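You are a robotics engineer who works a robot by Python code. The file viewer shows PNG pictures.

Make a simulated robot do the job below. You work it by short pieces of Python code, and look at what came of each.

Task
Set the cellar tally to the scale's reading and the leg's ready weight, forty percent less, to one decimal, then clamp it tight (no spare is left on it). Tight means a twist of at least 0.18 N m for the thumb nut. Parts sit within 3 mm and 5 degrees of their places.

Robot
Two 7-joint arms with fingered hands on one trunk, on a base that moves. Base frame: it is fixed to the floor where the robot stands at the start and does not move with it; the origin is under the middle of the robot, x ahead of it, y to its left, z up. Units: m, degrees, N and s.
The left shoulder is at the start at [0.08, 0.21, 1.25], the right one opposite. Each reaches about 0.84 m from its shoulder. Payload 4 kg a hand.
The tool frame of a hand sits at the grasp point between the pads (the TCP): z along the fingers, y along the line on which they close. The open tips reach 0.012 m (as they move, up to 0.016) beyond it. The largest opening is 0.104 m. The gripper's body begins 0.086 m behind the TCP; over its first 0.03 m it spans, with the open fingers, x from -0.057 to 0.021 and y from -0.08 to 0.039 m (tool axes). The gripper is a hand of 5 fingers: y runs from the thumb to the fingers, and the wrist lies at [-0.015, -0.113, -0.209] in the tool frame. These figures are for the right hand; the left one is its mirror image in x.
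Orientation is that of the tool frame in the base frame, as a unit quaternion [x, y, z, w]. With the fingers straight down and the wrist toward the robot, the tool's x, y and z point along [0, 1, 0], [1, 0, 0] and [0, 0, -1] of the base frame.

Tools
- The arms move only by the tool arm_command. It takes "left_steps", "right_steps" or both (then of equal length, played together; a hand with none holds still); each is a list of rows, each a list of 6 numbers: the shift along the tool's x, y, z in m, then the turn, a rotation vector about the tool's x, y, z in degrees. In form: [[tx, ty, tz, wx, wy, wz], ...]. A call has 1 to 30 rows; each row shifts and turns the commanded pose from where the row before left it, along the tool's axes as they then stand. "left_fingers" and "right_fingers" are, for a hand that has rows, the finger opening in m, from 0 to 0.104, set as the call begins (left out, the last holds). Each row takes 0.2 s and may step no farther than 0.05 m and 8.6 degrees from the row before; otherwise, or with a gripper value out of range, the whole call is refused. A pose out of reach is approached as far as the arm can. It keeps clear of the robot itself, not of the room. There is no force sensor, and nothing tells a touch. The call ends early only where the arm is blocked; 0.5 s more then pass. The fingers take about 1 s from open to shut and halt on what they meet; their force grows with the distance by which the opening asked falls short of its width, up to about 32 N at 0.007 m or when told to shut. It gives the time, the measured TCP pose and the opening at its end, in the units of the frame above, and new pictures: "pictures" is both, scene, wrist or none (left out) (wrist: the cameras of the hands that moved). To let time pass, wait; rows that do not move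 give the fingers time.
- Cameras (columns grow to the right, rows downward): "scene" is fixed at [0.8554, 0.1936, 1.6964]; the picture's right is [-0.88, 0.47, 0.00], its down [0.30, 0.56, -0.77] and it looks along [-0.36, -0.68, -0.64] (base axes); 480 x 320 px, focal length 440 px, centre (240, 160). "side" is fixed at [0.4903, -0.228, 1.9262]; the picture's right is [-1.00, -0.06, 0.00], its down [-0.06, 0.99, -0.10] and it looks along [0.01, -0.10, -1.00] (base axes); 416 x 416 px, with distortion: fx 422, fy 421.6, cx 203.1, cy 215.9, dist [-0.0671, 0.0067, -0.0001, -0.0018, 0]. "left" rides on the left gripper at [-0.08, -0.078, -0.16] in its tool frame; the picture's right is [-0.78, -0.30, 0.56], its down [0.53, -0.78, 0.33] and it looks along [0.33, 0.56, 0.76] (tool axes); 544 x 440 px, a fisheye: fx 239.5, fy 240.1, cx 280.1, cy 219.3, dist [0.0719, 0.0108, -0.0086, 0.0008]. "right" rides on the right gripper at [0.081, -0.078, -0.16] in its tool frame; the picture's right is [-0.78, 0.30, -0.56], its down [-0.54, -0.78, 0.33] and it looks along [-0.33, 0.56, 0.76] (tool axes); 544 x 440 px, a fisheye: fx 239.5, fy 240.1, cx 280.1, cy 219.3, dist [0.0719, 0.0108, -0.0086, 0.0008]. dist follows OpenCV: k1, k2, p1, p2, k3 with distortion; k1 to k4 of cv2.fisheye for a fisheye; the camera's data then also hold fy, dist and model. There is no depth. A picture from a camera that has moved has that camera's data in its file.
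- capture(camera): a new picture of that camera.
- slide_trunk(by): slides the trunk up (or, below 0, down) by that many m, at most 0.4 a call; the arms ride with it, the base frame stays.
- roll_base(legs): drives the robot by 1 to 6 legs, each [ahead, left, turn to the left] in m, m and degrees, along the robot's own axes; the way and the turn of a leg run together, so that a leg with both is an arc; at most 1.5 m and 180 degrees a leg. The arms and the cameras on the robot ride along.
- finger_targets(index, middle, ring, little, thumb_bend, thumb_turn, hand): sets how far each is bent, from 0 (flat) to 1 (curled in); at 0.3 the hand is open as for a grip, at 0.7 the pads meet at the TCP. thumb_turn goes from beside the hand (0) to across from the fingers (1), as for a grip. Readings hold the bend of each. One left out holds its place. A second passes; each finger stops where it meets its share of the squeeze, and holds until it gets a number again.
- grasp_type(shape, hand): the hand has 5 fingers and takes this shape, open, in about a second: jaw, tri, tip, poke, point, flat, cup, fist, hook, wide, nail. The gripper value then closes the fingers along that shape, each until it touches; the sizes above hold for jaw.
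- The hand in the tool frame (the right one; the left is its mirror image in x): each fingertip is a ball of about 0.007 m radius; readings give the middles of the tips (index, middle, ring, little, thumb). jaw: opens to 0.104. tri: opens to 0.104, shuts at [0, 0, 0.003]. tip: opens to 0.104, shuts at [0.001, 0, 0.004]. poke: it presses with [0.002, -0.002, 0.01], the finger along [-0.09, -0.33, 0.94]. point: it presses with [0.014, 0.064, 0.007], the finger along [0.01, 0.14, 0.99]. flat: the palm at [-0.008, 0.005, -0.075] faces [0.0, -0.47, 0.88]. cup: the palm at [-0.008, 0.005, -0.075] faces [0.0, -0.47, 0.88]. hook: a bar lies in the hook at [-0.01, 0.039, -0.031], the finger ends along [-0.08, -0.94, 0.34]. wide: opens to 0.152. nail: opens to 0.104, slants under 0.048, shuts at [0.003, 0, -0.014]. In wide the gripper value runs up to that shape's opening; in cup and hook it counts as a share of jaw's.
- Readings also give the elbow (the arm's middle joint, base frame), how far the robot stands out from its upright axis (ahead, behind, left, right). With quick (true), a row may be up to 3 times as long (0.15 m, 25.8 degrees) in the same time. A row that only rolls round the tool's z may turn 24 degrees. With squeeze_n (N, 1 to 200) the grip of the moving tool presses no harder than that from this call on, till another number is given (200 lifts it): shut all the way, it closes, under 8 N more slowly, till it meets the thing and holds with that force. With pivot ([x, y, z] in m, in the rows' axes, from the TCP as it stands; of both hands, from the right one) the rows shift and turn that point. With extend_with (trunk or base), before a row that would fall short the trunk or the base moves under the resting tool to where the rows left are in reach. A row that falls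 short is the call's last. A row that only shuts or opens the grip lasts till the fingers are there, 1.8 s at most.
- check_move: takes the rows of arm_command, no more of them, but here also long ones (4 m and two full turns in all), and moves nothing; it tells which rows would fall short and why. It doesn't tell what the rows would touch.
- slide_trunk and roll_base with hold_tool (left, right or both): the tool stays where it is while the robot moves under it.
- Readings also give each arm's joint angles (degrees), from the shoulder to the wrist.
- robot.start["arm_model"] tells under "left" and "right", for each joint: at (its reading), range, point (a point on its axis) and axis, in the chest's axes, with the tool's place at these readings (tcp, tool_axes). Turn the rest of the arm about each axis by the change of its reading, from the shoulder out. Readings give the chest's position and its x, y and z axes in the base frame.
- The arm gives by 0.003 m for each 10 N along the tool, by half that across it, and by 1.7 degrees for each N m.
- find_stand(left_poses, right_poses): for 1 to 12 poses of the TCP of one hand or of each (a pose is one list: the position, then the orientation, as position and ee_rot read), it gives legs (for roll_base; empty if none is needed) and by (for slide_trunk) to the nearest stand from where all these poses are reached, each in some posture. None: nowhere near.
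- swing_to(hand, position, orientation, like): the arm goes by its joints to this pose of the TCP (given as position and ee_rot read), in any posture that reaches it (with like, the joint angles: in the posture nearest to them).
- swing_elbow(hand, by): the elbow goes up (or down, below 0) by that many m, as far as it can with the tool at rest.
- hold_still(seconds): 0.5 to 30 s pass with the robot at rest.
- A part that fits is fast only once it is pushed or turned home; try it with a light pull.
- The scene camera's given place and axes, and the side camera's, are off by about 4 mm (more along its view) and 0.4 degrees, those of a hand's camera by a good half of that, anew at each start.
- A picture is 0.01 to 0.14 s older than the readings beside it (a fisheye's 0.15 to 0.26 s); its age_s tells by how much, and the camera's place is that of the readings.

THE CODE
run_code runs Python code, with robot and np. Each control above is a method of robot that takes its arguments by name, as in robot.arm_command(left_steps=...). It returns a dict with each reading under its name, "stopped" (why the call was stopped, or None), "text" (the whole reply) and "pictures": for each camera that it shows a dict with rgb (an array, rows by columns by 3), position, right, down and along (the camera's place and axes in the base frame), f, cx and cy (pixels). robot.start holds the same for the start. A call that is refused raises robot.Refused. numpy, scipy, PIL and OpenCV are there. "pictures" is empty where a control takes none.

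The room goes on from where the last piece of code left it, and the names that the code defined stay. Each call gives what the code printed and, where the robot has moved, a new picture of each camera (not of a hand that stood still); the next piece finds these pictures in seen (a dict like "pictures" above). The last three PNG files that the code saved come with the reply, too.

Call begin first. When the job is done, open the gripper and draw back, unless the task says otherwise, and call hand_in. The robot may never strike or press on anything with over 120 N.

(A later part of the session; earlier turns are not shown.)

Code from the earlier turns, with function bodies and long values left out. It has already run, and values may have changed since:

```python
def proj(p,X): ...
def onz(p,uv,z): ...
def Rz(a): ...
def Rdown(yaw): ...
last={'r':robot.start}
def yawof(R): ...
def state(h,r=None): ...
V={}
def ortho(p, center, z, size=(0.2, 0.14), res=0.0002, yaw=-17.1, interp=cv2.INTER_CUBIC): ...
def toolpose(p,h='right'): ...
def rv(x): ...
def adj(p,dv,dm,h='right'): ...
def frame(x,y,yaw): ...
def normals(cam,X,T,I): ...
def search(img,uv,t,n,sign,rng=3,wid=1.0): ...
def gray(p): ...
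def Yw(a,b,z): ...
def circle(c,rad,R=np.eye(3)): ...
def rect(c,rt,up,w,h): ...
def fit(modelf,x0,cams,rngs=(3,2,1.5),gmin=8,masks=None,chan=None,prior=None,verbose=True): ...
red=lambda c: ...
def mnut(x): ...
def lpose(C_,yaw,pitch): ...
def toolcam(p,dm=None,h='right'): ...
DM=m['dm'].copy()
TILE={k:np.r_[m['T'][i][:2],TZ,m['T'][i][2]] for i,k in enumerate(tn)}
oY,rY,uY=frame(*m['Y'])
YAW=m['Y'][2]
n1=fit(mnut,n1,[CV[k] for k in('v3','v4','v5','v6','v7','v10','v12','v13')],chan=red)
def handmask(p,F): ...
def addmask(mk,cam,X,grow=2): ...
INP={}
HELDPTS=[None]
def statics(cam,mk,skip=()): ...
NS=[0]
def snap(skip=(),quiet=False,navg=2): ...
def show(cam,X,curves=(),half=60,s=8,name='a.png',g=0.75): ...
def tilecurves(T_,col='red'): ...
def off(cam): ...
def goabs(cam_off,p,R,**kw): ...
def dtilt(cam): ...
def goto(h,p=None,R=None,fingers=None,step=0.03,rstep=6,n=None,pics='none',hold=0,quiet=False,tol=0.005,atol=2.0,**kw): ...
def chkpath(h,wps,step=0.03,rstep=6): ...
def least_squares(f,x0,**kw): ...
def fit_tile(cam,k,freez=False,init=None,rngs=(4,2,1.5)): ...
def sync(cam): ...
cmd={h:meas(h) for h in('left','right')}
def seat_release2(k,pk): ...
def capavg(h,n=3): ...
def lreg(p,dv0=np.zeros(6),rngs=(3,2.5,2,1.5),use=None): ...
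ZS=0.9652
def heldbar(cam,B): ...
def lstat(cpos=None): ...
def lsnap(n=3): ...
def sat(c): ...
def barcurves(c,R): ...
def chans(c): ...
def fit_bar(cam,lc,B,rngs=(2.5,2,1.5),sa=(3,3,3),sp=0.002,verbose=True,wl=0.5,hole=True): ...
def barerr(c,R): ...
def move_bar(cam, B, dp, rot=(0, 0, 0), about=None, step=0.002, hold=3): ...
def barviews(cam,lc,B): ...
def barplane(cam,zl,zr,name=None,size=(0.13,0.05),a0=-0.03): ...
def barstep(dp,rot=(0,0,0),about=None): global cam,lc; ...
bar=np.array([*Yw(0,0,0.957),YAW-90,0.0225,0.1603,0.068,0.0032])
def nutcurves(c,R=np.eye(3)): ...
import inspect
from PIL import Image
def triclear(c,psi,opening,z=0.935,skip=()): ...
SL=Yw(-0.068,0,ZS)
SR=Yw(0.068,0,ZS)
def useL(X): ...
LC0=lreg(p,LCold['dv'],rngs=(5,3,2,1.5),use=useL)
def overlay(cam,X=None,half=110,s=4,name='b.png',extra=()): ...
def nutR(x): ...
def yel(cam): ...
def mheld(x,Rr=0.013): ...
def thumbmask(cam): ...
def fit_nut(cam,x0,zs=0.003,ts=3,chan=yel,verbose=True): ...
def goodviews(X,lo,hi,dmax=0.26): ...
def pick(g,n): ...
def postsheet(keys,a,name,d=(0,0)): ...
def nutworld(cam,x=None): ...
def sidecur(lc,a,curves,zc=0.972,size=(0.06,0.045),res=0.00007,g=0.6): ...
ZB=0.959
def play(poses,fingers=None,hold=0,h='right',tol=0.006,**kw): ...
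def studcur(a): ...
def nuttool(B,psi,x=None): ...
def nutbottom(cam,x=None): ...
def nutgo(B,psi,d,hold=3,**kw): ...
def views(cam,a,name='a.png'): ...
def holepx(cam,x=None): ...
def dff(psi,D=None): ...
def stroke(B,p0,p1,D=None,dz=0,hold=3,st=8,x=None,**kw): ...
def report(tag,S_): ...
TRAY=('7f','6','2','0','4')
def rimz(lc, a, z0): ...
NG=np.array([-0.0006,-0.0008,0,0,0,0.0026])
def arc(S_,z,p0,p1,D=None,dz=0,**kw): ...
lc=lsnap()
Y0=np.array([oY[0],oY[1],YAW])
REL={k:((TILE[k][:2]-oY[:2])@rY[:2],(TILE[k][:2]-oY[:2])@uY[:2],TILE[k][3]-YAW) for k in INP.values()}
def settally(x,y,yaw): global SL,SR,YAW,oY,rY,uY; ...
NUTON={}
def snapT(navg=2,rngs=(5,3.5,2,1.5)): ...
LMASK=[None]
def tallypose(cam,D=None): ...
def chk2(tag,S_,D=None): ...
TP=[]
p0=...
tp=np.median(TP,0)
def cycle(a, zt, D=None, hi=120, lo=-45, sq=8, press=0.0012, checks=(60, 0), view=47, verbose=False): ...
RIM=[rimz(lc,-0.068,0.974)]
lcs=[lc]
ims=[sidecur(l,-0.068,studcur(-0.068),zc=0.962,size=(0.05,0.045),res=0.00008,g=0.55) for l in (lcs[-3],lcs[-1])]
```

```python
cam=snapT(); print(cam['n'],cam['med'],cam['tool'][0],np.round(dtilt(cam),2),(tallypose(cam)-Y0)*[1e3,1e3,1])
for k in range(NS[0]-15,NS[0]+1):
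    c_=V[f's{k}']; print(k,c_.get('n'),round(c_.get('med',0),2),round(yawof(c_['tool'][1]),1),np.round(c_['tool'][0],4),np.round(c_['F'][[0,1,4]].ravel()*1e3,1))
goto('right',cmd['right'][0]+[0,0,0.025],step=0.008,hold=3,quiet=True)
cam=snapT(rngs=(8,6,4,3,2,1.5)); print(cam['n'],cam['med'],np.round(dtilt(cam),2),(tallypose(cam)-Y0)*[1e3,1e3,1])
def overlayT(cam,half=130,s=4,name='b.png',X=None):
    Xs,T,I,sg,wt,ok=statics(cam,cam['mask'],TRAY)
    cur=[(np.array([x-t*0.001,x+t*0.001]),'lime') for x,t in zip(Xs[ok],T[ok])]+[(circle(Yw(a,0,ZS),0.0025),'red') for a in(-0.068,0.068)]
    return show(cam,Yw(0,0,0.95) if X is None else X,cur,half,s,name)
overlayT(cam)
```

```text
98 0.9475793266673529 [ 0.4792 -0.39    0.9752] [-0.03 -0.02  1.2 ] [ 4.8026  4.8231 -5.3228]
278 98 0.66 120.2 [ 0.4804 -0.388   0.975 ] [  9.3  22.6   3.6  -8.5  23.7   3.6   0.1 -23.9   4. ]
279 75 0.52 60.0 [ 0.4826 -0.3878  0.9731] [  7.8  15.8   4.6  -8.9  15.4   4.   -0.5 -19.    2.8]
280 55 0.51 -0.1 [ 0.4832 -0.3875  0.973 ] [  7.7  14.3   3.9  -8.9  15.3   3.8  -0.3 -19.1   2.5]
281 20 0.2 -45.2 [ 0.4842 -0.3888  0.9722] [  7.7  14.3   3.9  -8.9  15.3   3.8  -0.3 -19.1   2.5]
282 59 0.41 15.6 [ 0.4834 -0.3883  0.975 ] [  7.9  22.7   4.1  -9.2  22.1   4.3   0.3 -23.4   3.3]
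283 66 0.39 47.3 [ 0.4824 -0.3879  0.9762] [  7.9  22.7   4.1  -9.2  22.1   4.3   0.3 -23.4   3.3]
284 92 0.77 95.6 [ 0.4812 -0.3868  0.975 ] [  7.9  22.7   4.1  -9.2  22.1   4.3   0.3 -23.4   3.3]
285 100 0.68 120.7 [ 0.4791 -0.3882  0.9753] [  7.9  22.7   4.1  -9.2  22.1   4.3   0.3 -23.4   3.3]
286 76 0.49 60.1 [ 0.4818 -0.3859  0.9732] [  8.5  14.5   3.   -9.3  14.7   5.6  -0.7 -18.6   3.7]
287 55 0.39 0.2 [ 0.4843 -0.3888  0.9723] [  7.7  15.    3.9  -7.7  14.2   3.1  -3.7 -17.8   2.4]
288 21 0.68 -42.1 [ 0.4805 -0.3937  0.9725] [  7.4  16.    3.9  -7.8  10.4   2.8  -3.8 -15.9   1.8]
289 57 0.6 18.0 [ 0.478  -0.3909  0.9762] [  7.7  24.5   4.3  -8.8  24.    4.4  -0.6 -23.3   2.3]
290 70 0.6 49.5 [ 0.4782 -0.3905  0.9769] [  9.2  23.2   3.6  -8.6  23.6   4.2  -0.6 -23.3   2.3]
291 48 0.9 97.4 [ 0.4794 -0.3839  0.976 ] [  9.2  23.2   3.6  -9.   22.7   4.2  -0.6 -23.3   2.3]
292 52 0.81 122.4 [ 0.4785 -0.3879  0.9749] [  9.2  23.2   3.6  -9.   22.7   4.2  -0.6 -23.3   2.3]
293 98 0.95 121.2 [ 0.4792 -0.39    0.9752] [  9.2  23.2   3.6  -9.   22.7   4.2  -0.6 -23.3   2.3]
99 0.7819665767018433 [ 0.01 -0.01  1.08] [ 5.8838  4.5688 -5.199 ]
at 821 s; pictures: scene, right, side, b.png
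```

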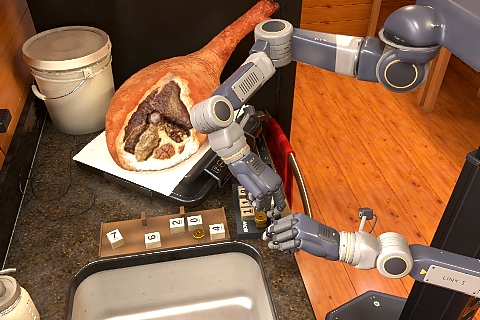

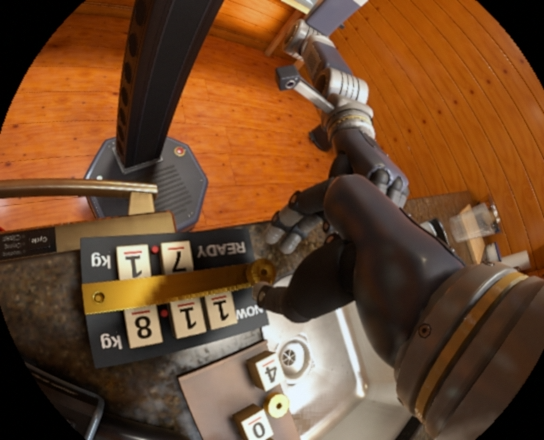

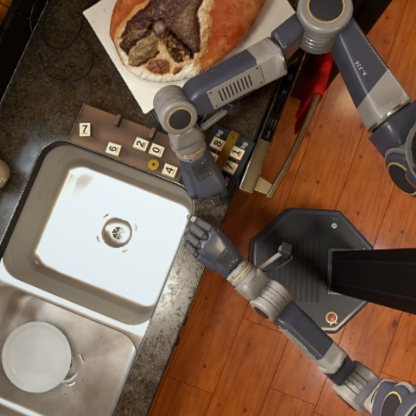

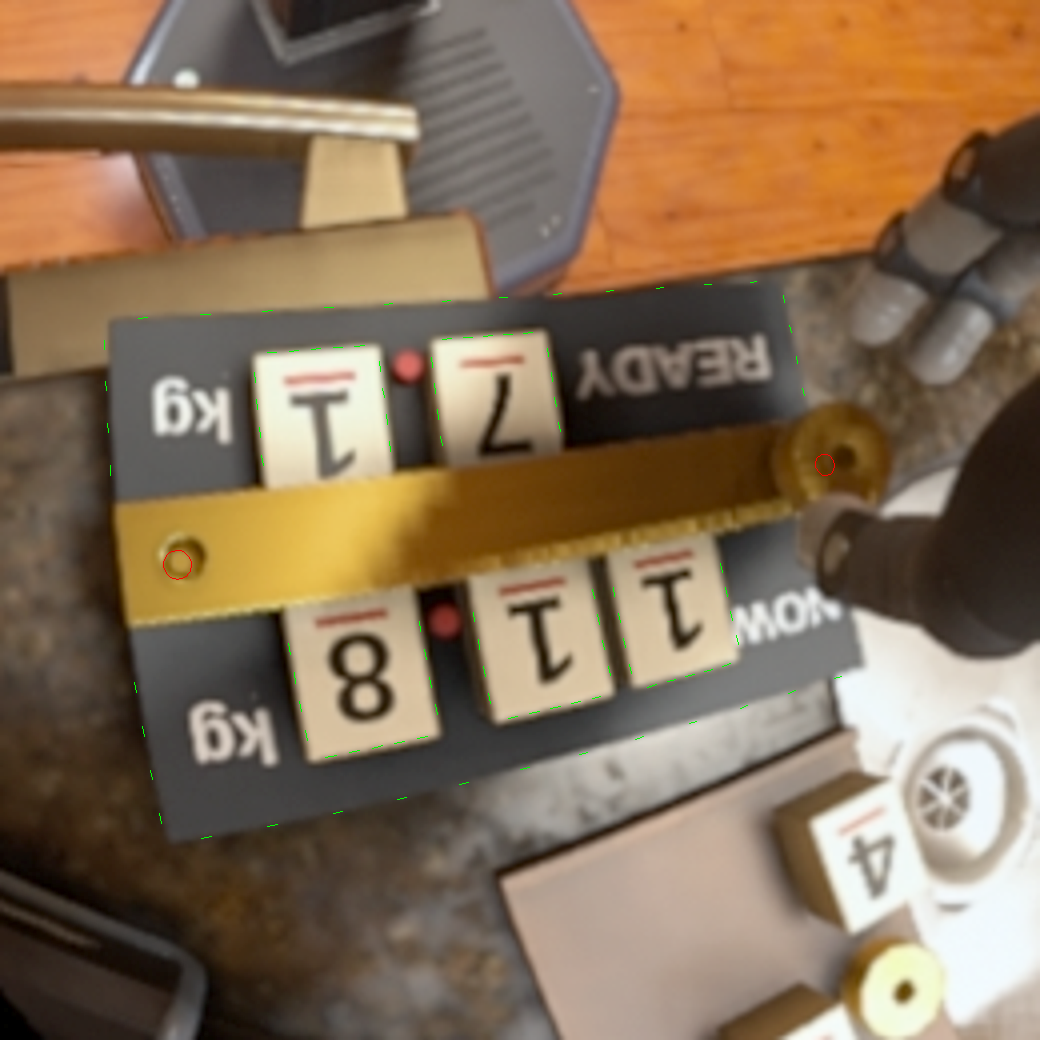

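```python
settally(*tallypose(cam))
pL,RL=lpose([0.345,-0.262,0.965],-39,62); print(pL, cmd['left'][0], chkpath('left',[(pL,RL)]))
goto('left',pL,RL,step=0.012,hold=3)
p=capavg('left',4); lcl=adj(p,LC0['dv'],np.zeros(6),'left')
ims=[sidecur(lcl,a,[(circle(Yw(a,0,ZS),0.0025),'lime'),(rect(Yw(0,0,ZB),rY,uY,0.1603,0.0225),'lime')],zc=0.96,size=(0.05,0.045),res=0.00008,g=0.55) for a in (-0.068,0.068)]
Image.fromarray(np.hstack([np.array(i) for i in ims])).save('a.png')
sidecur(lcl,-0.068,[],zc=0.96,size=(0.06,0.045),res=0.00006,g=0.55).save('b.png')
```

```text
[ 0.5335 -0.3116  0.96  ] [ 0.5163 -0.2995  0.9944] every row is in reach
left t=822.8 p=[ 0.5349 -0.3118  0.9608] yaw=-39.2 tilt=61.9 gap=0.0096 err_mm=[ 1.4 -0.2  0.8] err_deg=[ 0.05  0.04 -0.19] q=[78.5, -1.1, -114.0, 87.0, -18.5, 12.1, 17.6] stop=None
at 823 s; pictures: scene, left, side, a.png, b.png
```

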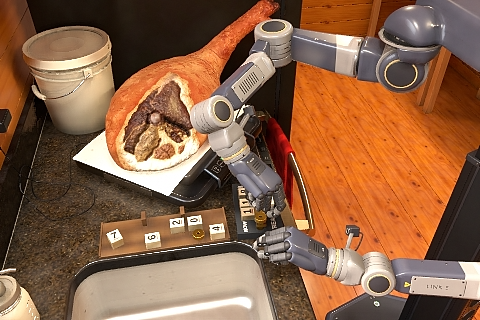

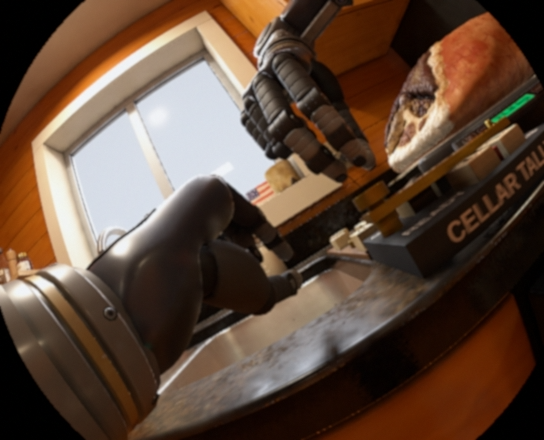

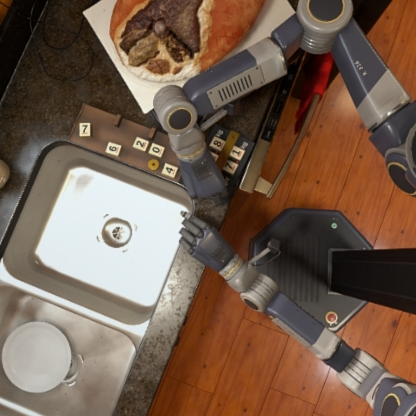

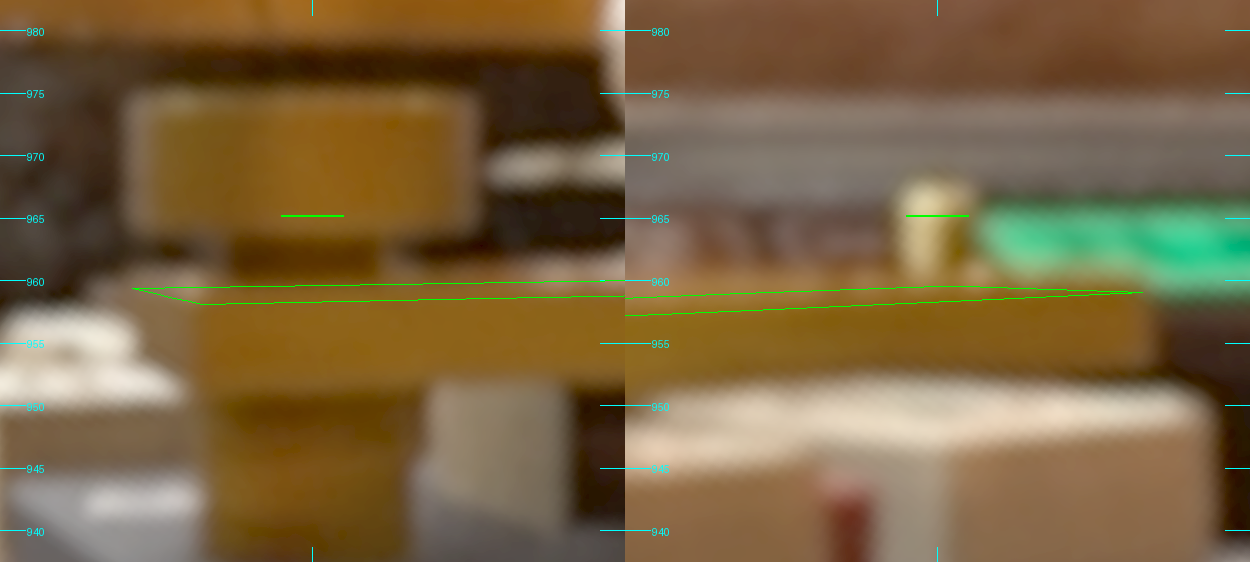

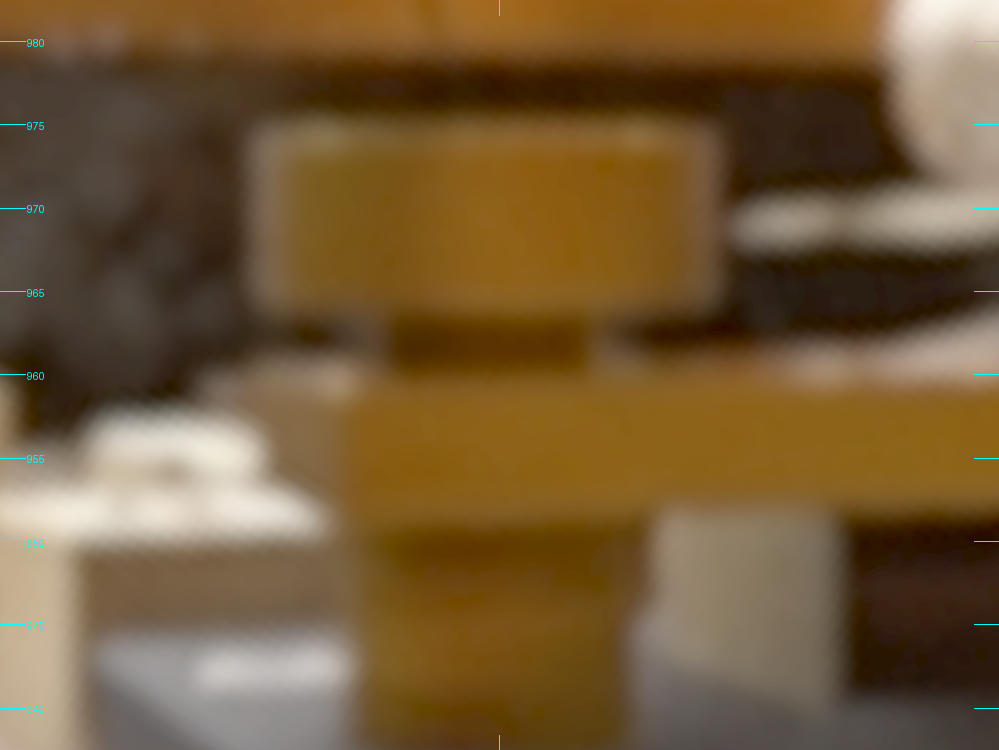

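```python
LC0=lcl
goto('right',[*SL[:2],1.02],60,quiet=True)
goto('right',[0.55,-0.42,1.02],0,quiet=True)
goto('right',[0.635,-0.45,0.995],-18,fingers=0.0,squeeze_n=12,hold=5)
cam=snap(); print(cam['F']*1e3)
for k in ('4','0','2','6'):
    try: print(k,np.round(fit_tile(cam,k)-TILE[k],4))
    except Exception as e: print(k,e)
x=fit(mnut,n1,[cam],chan=red,masks=[cam['mask']],gmin=4,prior=lambda x:np.array([(x[2]-0.9345)/0.00005,(x[3]-0.013)/0.0005,(x[4]-0.003)/0.0005]))
show(cam,n1[:3],nutcurves(x[:3])+sum([tilecurves(TILE[k]) for k in('4','0','2')],[]),half=70,s=6,name='b.png')
```

```text
right t=830.0 p=[ 0.6373 -0.4491  0.9964] yaw=-17.8 tilt=0.3 gap=0.0001 err_mm=[2.3 0.9 1.4] err_deg=[-0.25 -0.04  0.18] q=[47.6, 94.6, -103.9, 90.0, 58.0, -60.8, 73.2] stop=None
s295 n=127 med=0.69 vis-cmd mm=[2.65 1.14 2.68] deg=[0.   0.06 0.3 ] dv=[1.  0.  0.1]
[[  8.8   3.9   3.7]
 [ -9.8   4.3   2.3]
 [-24.5  -7.3 -63.4]
 [-35.8  -7.6 -68.7]
 [ -0.6  -1.6   3.6]]
n 40 med px 0.099 out 0 [  0.5803  -0.4225   0.9423 -17.5909]
4 [-0.0002 -0.0003 -0.      0.2617]
n 34 med px 0.105 out 0 [  0.6147  -0.4695   0.9423 -18.0427]
0 [ 0.     -0.0004  0.     -0.2044]
n 5 med px 0.006 out 0 [  0.6538  -0.4823   0.9423 -18.2144]
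2 [ 0.0004 -0.0001  0.     -0.0758]
n 40 med px 0.024 out 0 [  0.718   -0.4669   0.9423 -14.2268]
6 [0.     0.0001 0.     0.2601]
n 37 med px 0.211 out 4 [ 0.6209 -0.4359  0.9345  0.013   0.0032]
at 830 s; pictures: scene, right, side, b.png
```

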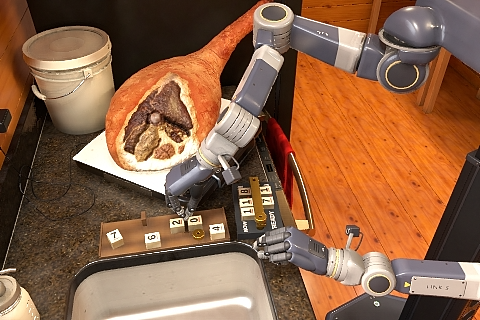

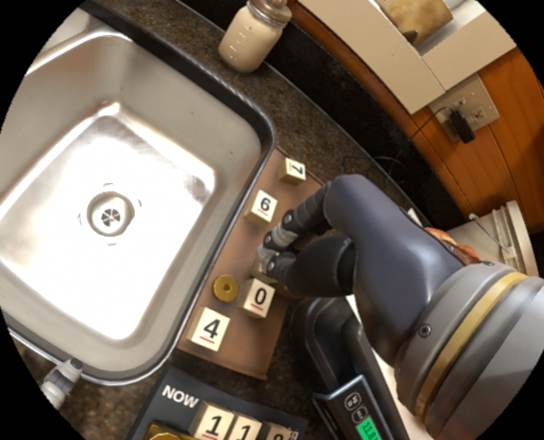

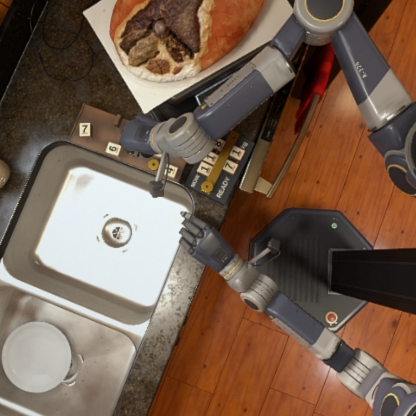

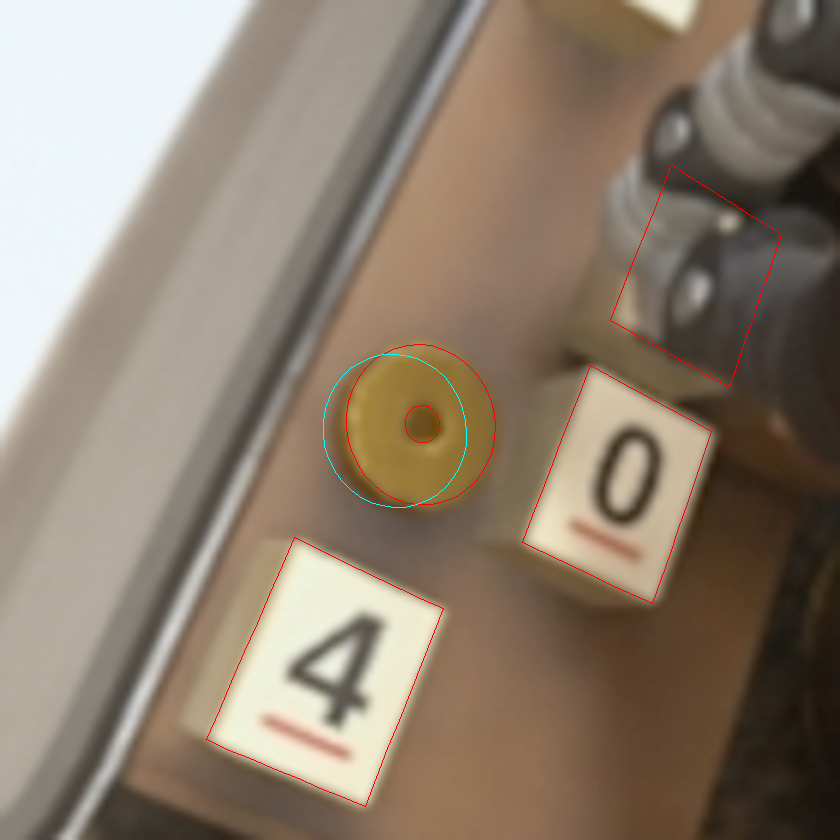

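```python
n1=np.array([0.6209,-0.436,0.9345,0.013,0.003]); U0=np.array([np.cos(np.radians(-18)),np.sin(np.radians(-18)),0])
psi=-18; r=goto('right',[*n1[:2],0.965],psi,fingers=0.002,step=0.012,hold=6,quiet=True); F=np.array(r['right_fingertips']); print(F*1e3)
cam=snap(); O=off(cam)
P3=F[[0,1,4],:2]; cc=least_squares(lambda c:np.linalg.norm(P3-c[:2],axis=1)-c[2],[0,0,0.01]).x; print(cc)
c=n1[:2]-Rdown(psi)[:2,:2]@cc[:2]
goabs(O,[*c,0.950],psi,step=0.005,hold=3,quiet=True); cam=snap(); O=off(cam); t0=dtilt(cam)
show(cam,n1[:3],nutcurves(n1[:3]),half=60,s=6,name='b.png')
```

```text
[[  7.7   5.1   4.4]
 [ -9.8   4.3   2.3]
 [-25.   -4.4 -66.6]
 [-36.4  -5.2 -70.2]
 [ -0.3  -1.    2.2]]
s296 n=114 med=0.90 vis-cmd mm=[1.48 1.13 4.5 ] deg=[0.   0.09 0.22] dv=[-0.9  0.8 -0.1]
[-0.0012  0.0085  0.0096]
s297 n=111 med=0.70 vis-cmd mm=[1.58 1.38 4.23] deg=[0.16 0.13 0.46] dv=[-1.  -0.1 -0.4]
at 834 s; pictures: scene, right, side, b.png
```

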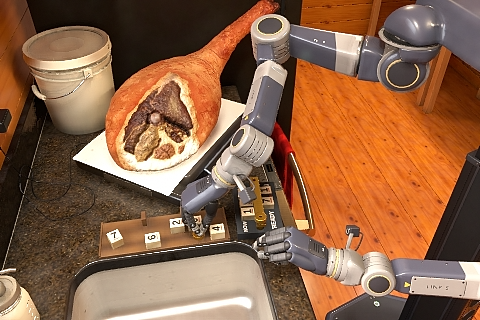

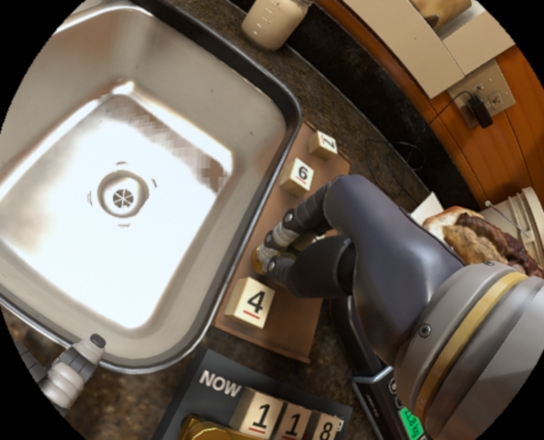

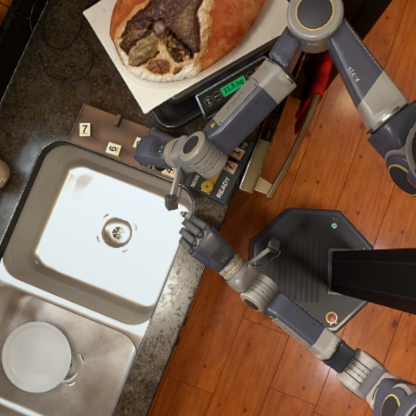

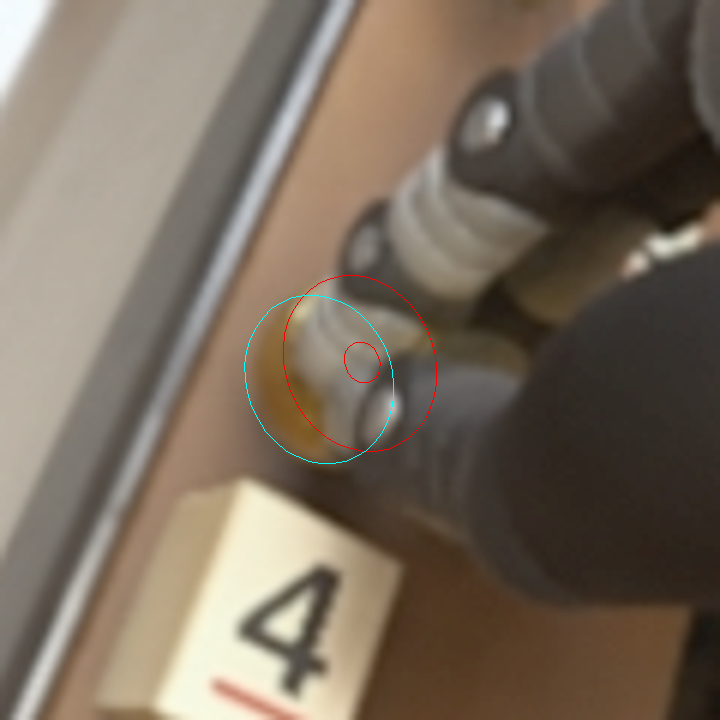

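```python
state('right'); sync(cam)
goto('right',[*n1[:2],0.956],psi,fingers=0.012,step=0.005,hold=4,quiet=True)
r=goto('right',fingers=0.004,hold=5,quiet=True); F=np.array(r['right_fingertips']); print(F*1e3, r['right_finger_gap'])
cam=snap(); O=off(cam)
P3=F[[0,1,4],:2]; cc=least_squares(lambda c:np.linalg.norm(P3-c[:2],axis=1)-c[2],[0,0,0.01]).x; print(cc)
show(cam,n1[:3],nutcurves(n1[:3]),half=60,s=6,name='b.png')
```

```text
right t=833.8 p=[ 0.6128 -0.4328  0.9488] yaw=-17.8 tilt=0.3 gap=0.0001 err_mm=[1.1 0.5 3.3] err_deg=[-0.25  0.05  0.4 ] q=[47.1, 88.7, -108.8, 93.7, 48.1, -60.5, 81.8] stop=None
[[  8.9   9.    3.6]
 [ -8.8   9.1   3.9]
 [-25.4  -6.8 -56. ]
 [-35.4  -7.9 -61.4]
 [  0.7 -10.3   3.3]] 0.0048
s298 n=105 med=0.67 vis-cmd mm=[-0.23  0.04 -0.52] deg=[ 0.05  0.14 -0.23] dv=[ 0.7 -0.4  0.4]
[0.     0.0014 0.0117]
at 838 s; pictures: scene, right, side, b.png
```

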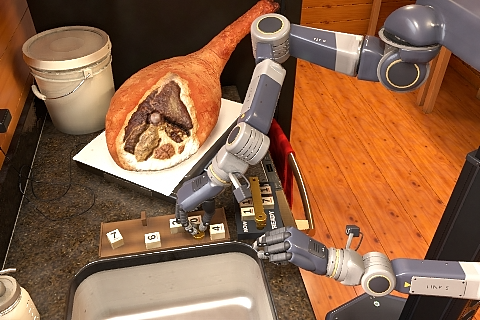

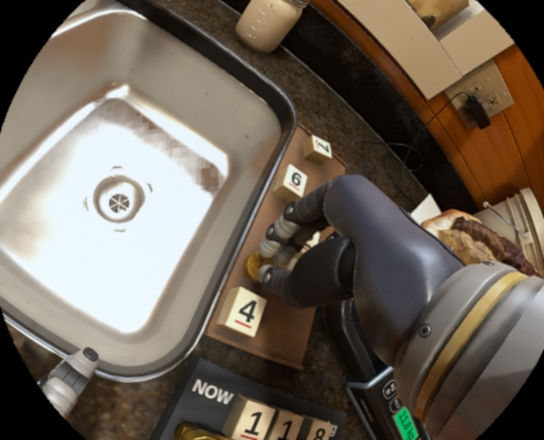

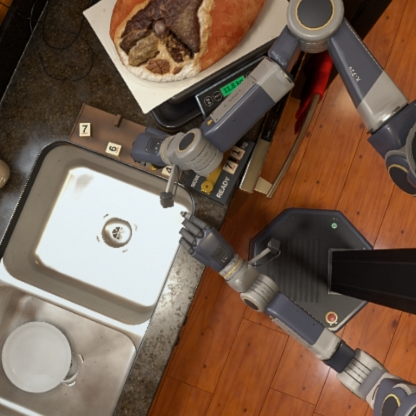

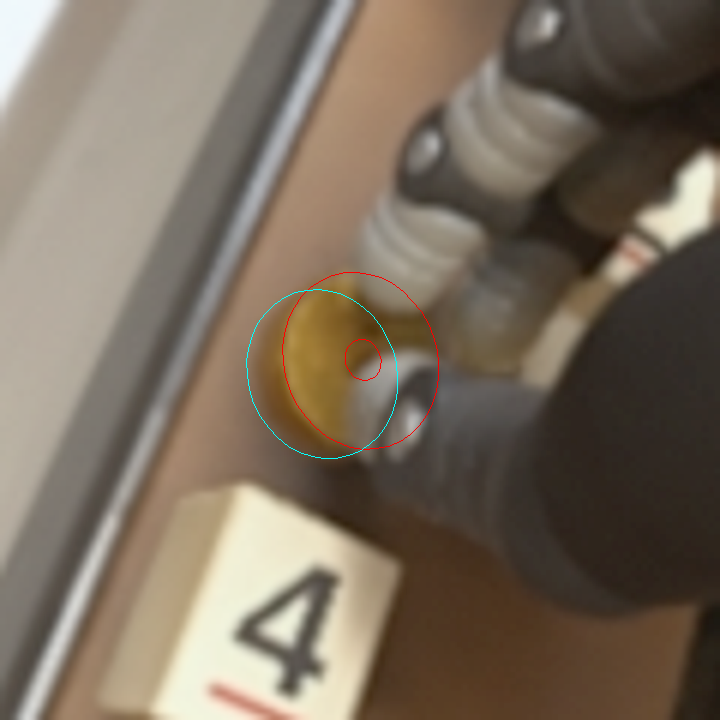

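```python
r=goto('right',fingers=0.002,hold=7,quiet=True); F=np.array(r['right_fingertips']); print(F[[0,1,4]]*1e3, r['right_finger_gap'])
c=n1[:2]-Rdown(psi)[:2,:2]@np.array([-0.0003,0.0012])
for z in (0.949,0.946,0.9445,0.943):
    goabs(O,[*c,z],psi,step=0.003,hold=3,quiet=True); cam=snap(quiet=True); print(z,np.round(cam['tool'][0],4),np.round(dtilt(cam),2),np.round(cam['F'][[0,1,4]].ravel()*1e3,1))
ims=[np.array(show(cam,n1[:3],nutcurves(n1[:3]),half=50,s=6,name=None))]
goto('right',cmd['right'][0]+U0*0.010,step=0.0025,hold=3,quiet=True); cam=snap(); print(np.round(cam['tool'][0],4))
ims.append(np.array(show(cam,n1[:3]+U0*0.01,nutcurves(n1[:3]+U0*0.01),half=50,s=6,name=None)))
Image.fromarray(np.hstack(ims)).save('b.png')
```

```text
[[ 8.3  3.8  3.7]
 [-8.9  3.5  3. ]
 [ 0.  -2.9  1.4]] 0.0
0.949 [ 0.6195 -0.4351  0.9492] [-0.07 -0.15 -0.46] [ 8.3  3.8  3.7 -8.9  3.5  3.   0.  -2.9  1.4]
0.946 [ 0.6203 -0.435   0.9483] [-0.17 -0.26 -0.5 ] [ 8.3  3.8  3.7 -8.9  3.5  3.   0.  -2.9  1.4]
0.9445 [ 0.6202 -0.4349  0.9484] [-0.09 -0.43 -0.48] [ 8.3  3.8  3.7 -8.9  3.5  3.   0.  -2.9  1.4]
0.943 [ 0.6205 -0.4351  0.9482] [-0.05 -0.43 -0.43] [ 8.3  3.8  3.7 -8.9  3.5  3.   0.  -2.9  1.4]
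s303 n=93 med=0.67 vis-cmd mm=[-0.02  1.32  4.42] deg=[-0.09 -0.35 -0.42] dv=[-0.3  0.5  0.7]
[ 0.6296 -0.4372  0.9479]
at 846 s; pictures: scene, right, side, b.png
```

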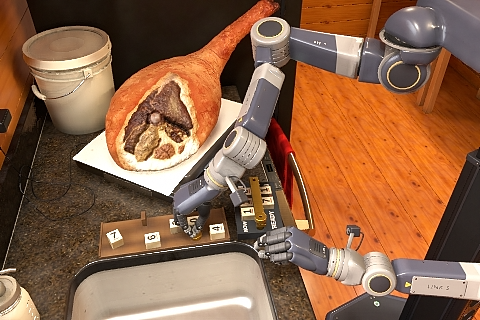

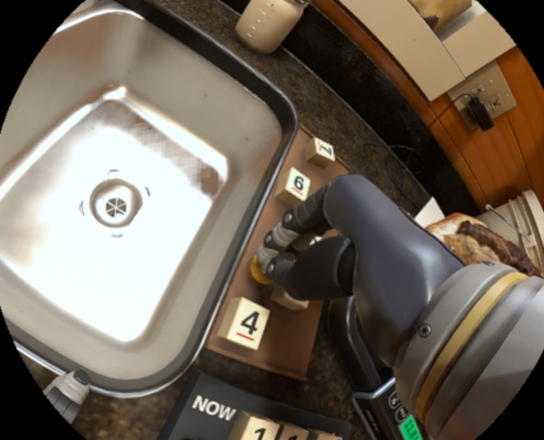

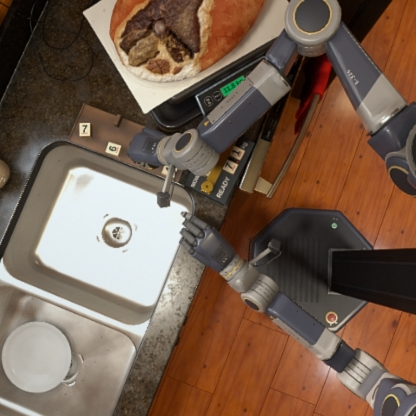

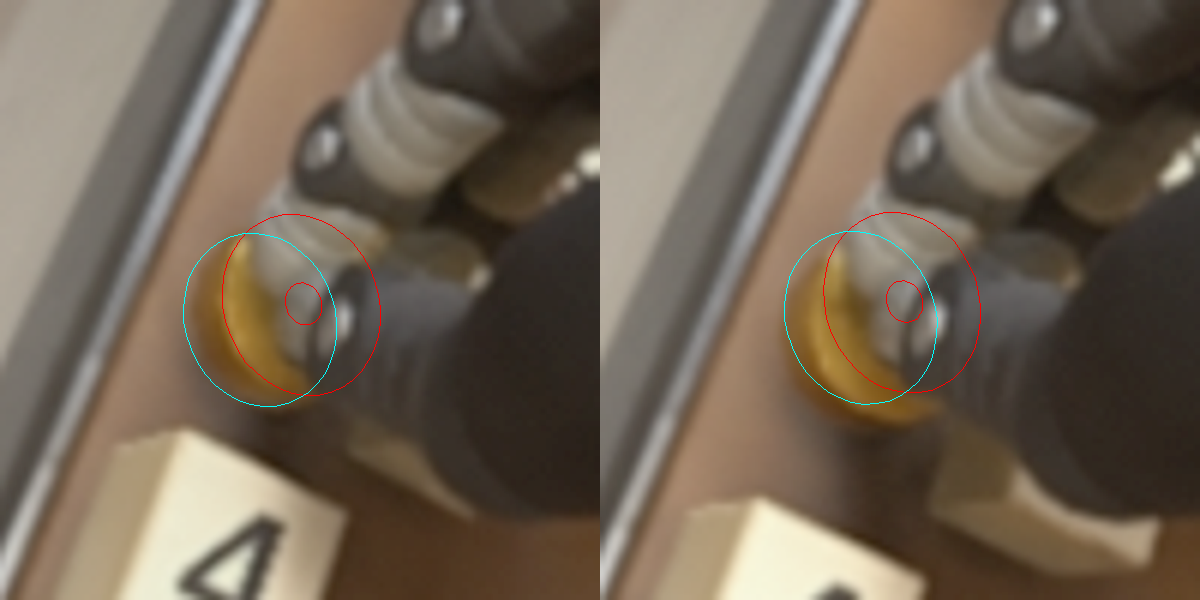

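```python
goto('right',cmd['right'][0]+[0,0,0.009],step=0.002,hold=2,quiet=True)
goto('right',cmd['right'][0]+[0,0,0.012],step=0.006,hold=0,quiet=True)
goto('right',fingers=0.034,hold=5,quiet=True); cam=snap()
def fitn(cams,x0,z=0.9345,sz=0.00005):
    return fit(mnut,[x0[0],x0[1],z,0.013,0.003],cams,rngs=(6,4,2,1.5),chan=red,masks=[c['mask'] for c in cams],gmin=4,prior=lambda x:np.array([(x[2]-z)/sz,(x[3]-0.013)/0.0003,(x[4]-0.003)/0.0005]))
x=fitn([cam],n1[:3]+U0*0.006); print((x[:2]-n1[:2])@U0[:2])
show(cam,x[:3],nutcurves(x[:3])+sum([tilecurves(TILE[k]) for k in('4','0','2')],[]),half=70,s=6,name='b.png')
```

```text
s304 n=97 med=0.93 vis-cmd mm=[-0.31  0.09 -1.55] deg=[-0.24 -0.11 -0.41] dv=[-1.7  1.5  1.3]
n 28 med px 0.164 out 3 [ 0.6261 -0.4375  0.9345  0.0131  0.0031]
0.005457437123043443
at 850 s; pictures: scene, right, side, b.png
```

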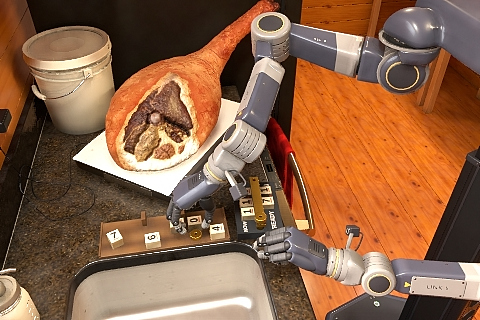

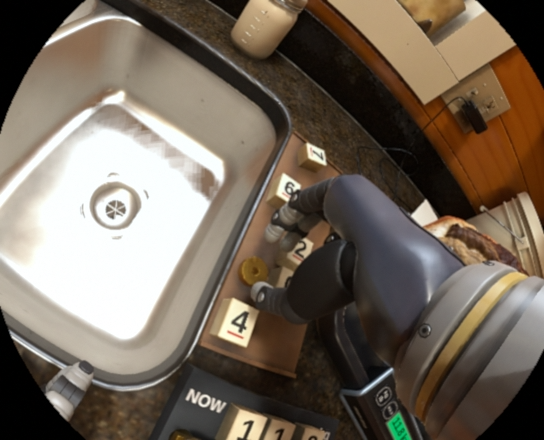

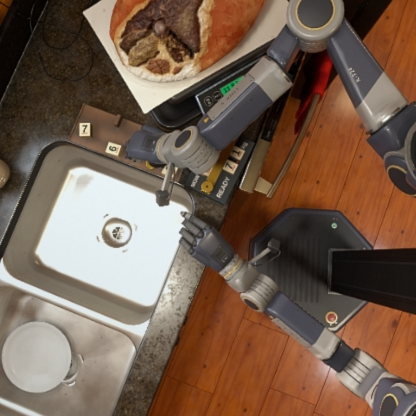

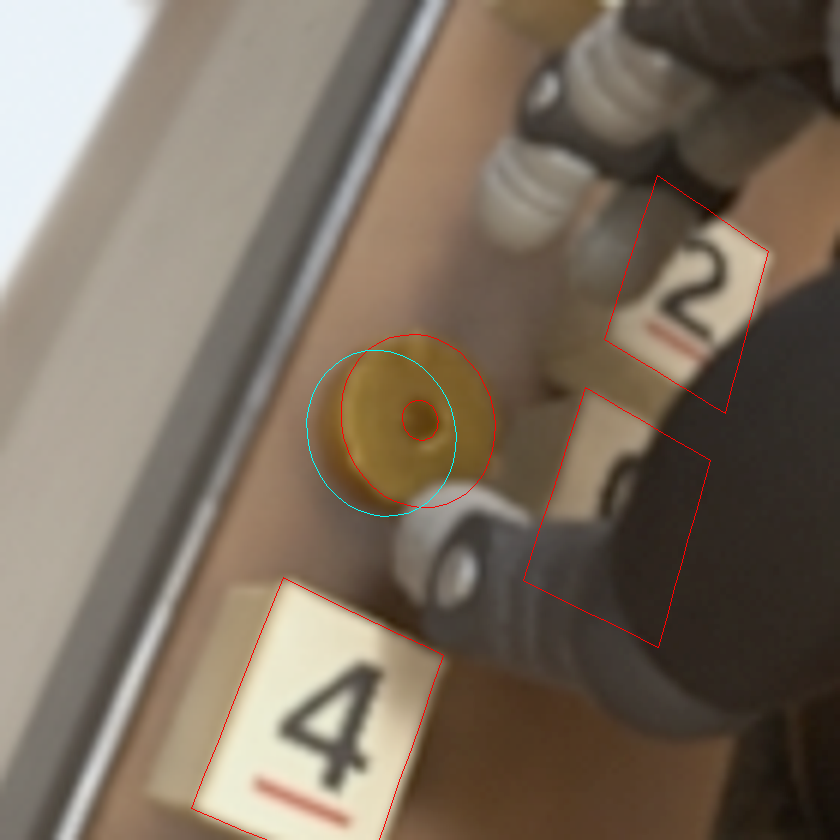

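```python
n1b=np.r_[x[:2],0.9345,0.013,0.003]; sync(cam)
c=n1b[:2]-Rdown(psi)[:2,:2]@np.array([0.0,0.002])
r=goto('right',[*c,0.958],psi,fingers=0.0045,step=0.005,hold=6,quiet=True); print(np.array(r['right_fingertips'])[[0,1,4]]*1e3)
cam=snap(); O=off(cam)
goabs(O,[*c,0.951],psi,step=0.003,hold=3,quiet=True); cam=snap(); O=off(cam)
for z in (0.948,0.946):
    goabs(O,[*c,z],psi,step=0.002,hold=3,quiet=True); cam=snap(quiet=True); print(z,np.round(cam['tool'][0],4),np.round(dtilt(cam),2),np.round(cam['F'][[0,1,4]].ravel()*1e3,1))
ims=[np.array(show(cam,n1b[:3],nutcurves(n1b[:3]),half=50,s=6,name=None))]
goto('right',cmd['right'][0]+U0*0.009,step=0.002,hold=3,quiet=True); cam=snap(); print(np.round(cam['tool'][0],4))
ims.append(np.array(show(cam,n1b[:3]+U0*0.009,nutcurves(n1b[:3]+U0*0.009),half=50,s=6,name=None)))
Image.fromarray(np.hstack(ims)).save('b.png')
```

```text
[[ 8.7  9.2  4. ]
 [-9.4  8.8  4. ]
 [ 0.2 -8.3  1.4]]
s305 n=108 med=0.69 vis-cmd mm=[-0.32 -0.71  0.63] deg=[0.13 0.33 0.26] dv=[-0.4  0.2 -0.9]
s306 n=105 med=0.66 vis-cmd mm=[-0.86 -0.2   0.01] deg=[0.   0.27 0.54] dv=[0.2 0.4 0.3]
0.948 [ 0.6245 -0.4363  0.9488] [0.03 0.25 0.34] [  8.7   9.2   4.   -9.4   8.8   4.    0.1 -10.1   2.9]
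0.946 [ 0.6247 -0.437   0.9483] [-0.08  0.07  0.3 ] [  8.9   9.    3.9  -9.4   8.8   4.    0.1 -10.1   2.9]
s309 n=85 med=0.99 vis-cmd mm=[-0.6   0.15  2.01] deg=[-0.04  0.11  0.36] dv=[-0.7  0.1  0.2]
[ 0.6331 -0.4393  0.948 ]
at 857 s; pictures: scene, right, side, b.png
```

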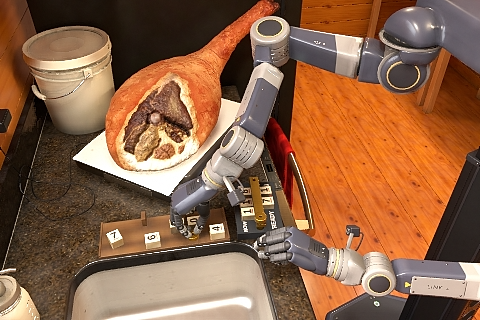

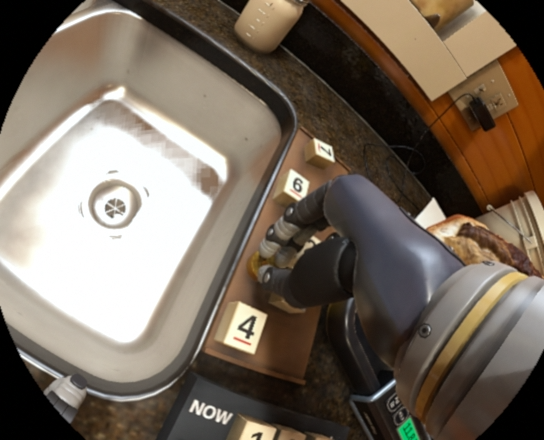

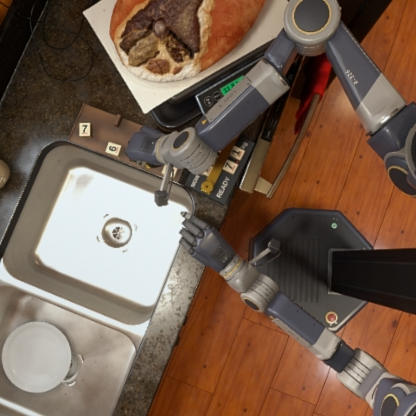

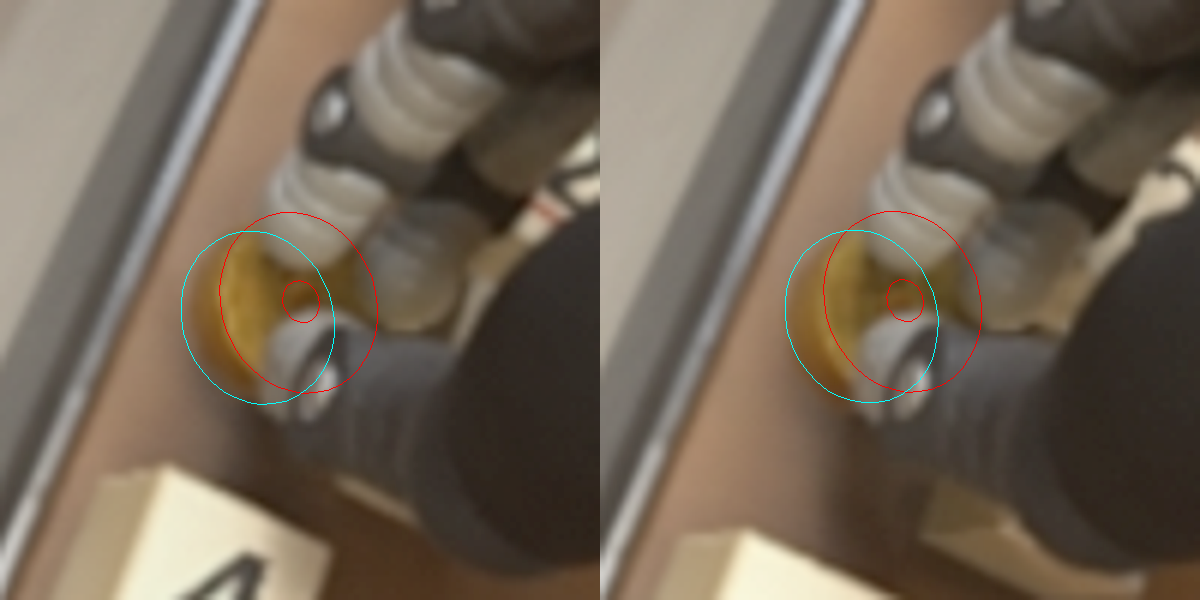

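```python
goto('right',cmd['right'][0]+U0*0.011,step=0.002,hold=3,quiet=True); cam=snap(); print(np.round(cam['tool'][0],4))
ims=[np.array(show(cam,n1b[:3]+U0*0.02,nutcurves(n1b[:3]+U0*0.02),half=50,s=6,name=None))]
goto('right',cmd['right'][0]+[0,0,0.006],step=0.002,hold=2,quiet=True)
goto('right',cmd['right'][0]+[0,0,0.010],step=0.005,hold=0,quiet=True)
goto('right',fingers=0.031,hold=5,quiet=True); cam=snap()
x=fitn([cam],n1b[:3]+U0*0.017); print((x[:2]-n1[:2])@U0[:2], triclear(x,-18,0.031))
ims.append(np.array(show(cam,x[:3],nutcurves(x[:3])+sum([tilecurves(TILE[k]) for k in('4','0','2')],[]),half=75,s=4,name=None)))
Image.fromarray(np.hstack(ims)).save('b.png')
```

```text
s310 n=68 med=0.59 vis-cmd mm=[-1.04  0.59  1.22] deg=[-0.04  0.15  0.21] dv=[ 1.   1.6 -0.4]
[ 0.6431 -0.4423  0.9472]
s311 n=73 med=0.63 vis-cmd mm=[-1.12  0.03  0.11] deg=[-0.15 -0.02  0.38] dv=[ 0.2  0.7 -0.5]
n 11 med px 0.281 out 4 [ 0.6383 -0.4486  0.9345  0.0129  0.0035]
0.020486843252684402 {'index': ('2', 15.1), 'middle': ('2', -1.8), 'thumb': ('0', 6.6)}
at 863 s; pictures: scene, right, side, b.png
```

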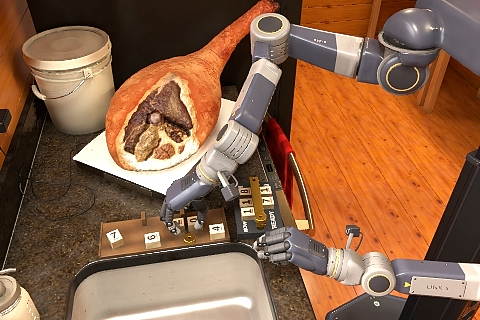

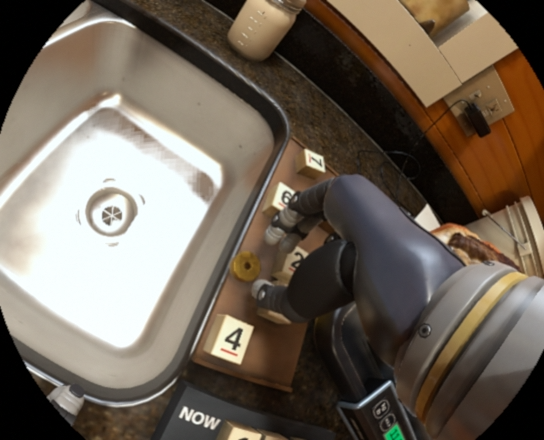

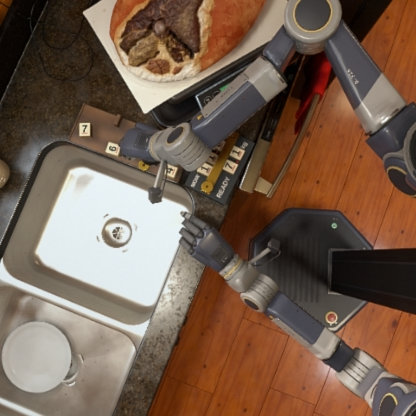

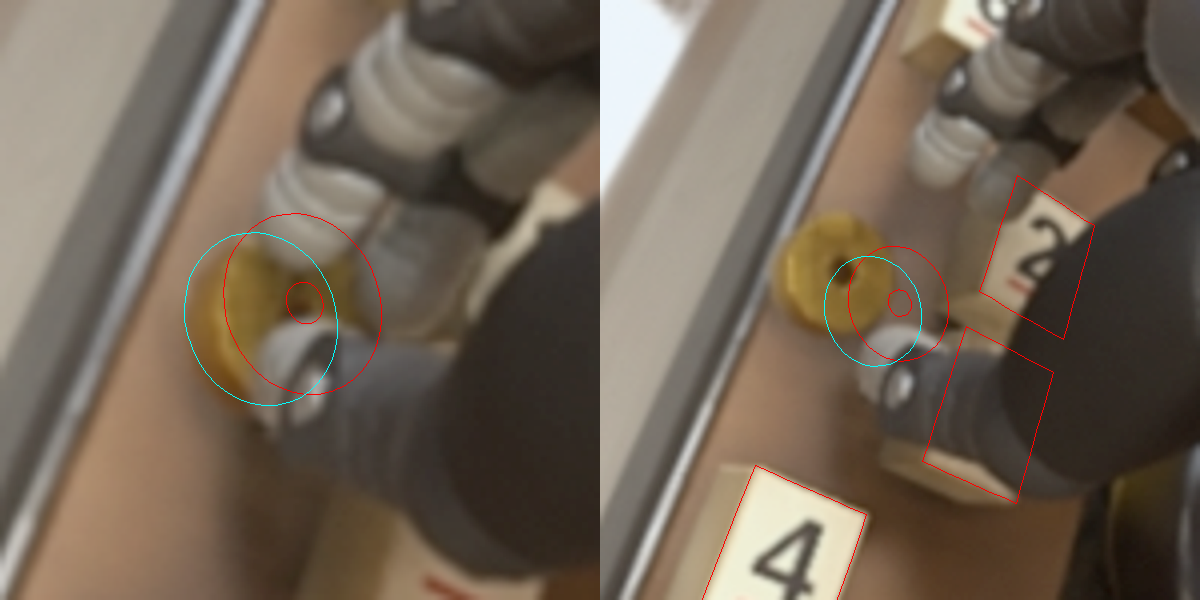

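```python
g0=onz(cam,np.array([245.,265.]),0.9345); x1=fitn([cam],g0)
cam2=snap(); x2=fitn([cam2],x1); print(x1[:2],x2[:2],'u',(x2[:2]-n1[:2])@U0[:2],'left',(x2[:2]-n1[:2])@np.array([-U0[1],U0[0]]))
for ps in(-30,-18,-5,10): print(ps,triclear(x2,ps,0.031))
show(cam2,x2[:3],nutcurves(x2[:3]),half=45,s=9,name='b.png')
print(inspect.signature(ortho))
```

```text
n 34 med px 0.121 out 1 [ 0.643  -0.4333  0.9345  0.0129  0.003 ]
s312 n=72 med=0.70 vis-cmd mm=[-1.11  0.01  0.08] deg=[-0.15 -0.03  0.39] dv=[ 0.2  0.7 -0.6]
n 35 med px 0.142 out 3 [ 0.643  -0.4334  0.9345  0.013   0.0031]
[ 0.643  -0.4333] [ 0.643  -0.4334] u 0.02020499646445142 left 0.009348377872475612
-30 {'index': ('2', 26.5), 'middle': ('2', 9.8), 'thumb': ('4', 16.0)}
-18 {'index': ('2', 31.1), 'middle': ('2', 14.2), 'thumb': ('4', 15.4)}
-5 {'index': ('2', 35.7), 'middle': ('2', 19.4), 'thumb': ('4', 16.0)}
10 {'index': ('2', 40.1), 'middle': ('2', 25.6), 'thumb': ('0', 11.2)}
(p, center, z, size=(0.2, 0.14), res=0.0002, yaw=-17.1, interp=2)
at 863 s; pictures: b.png
```

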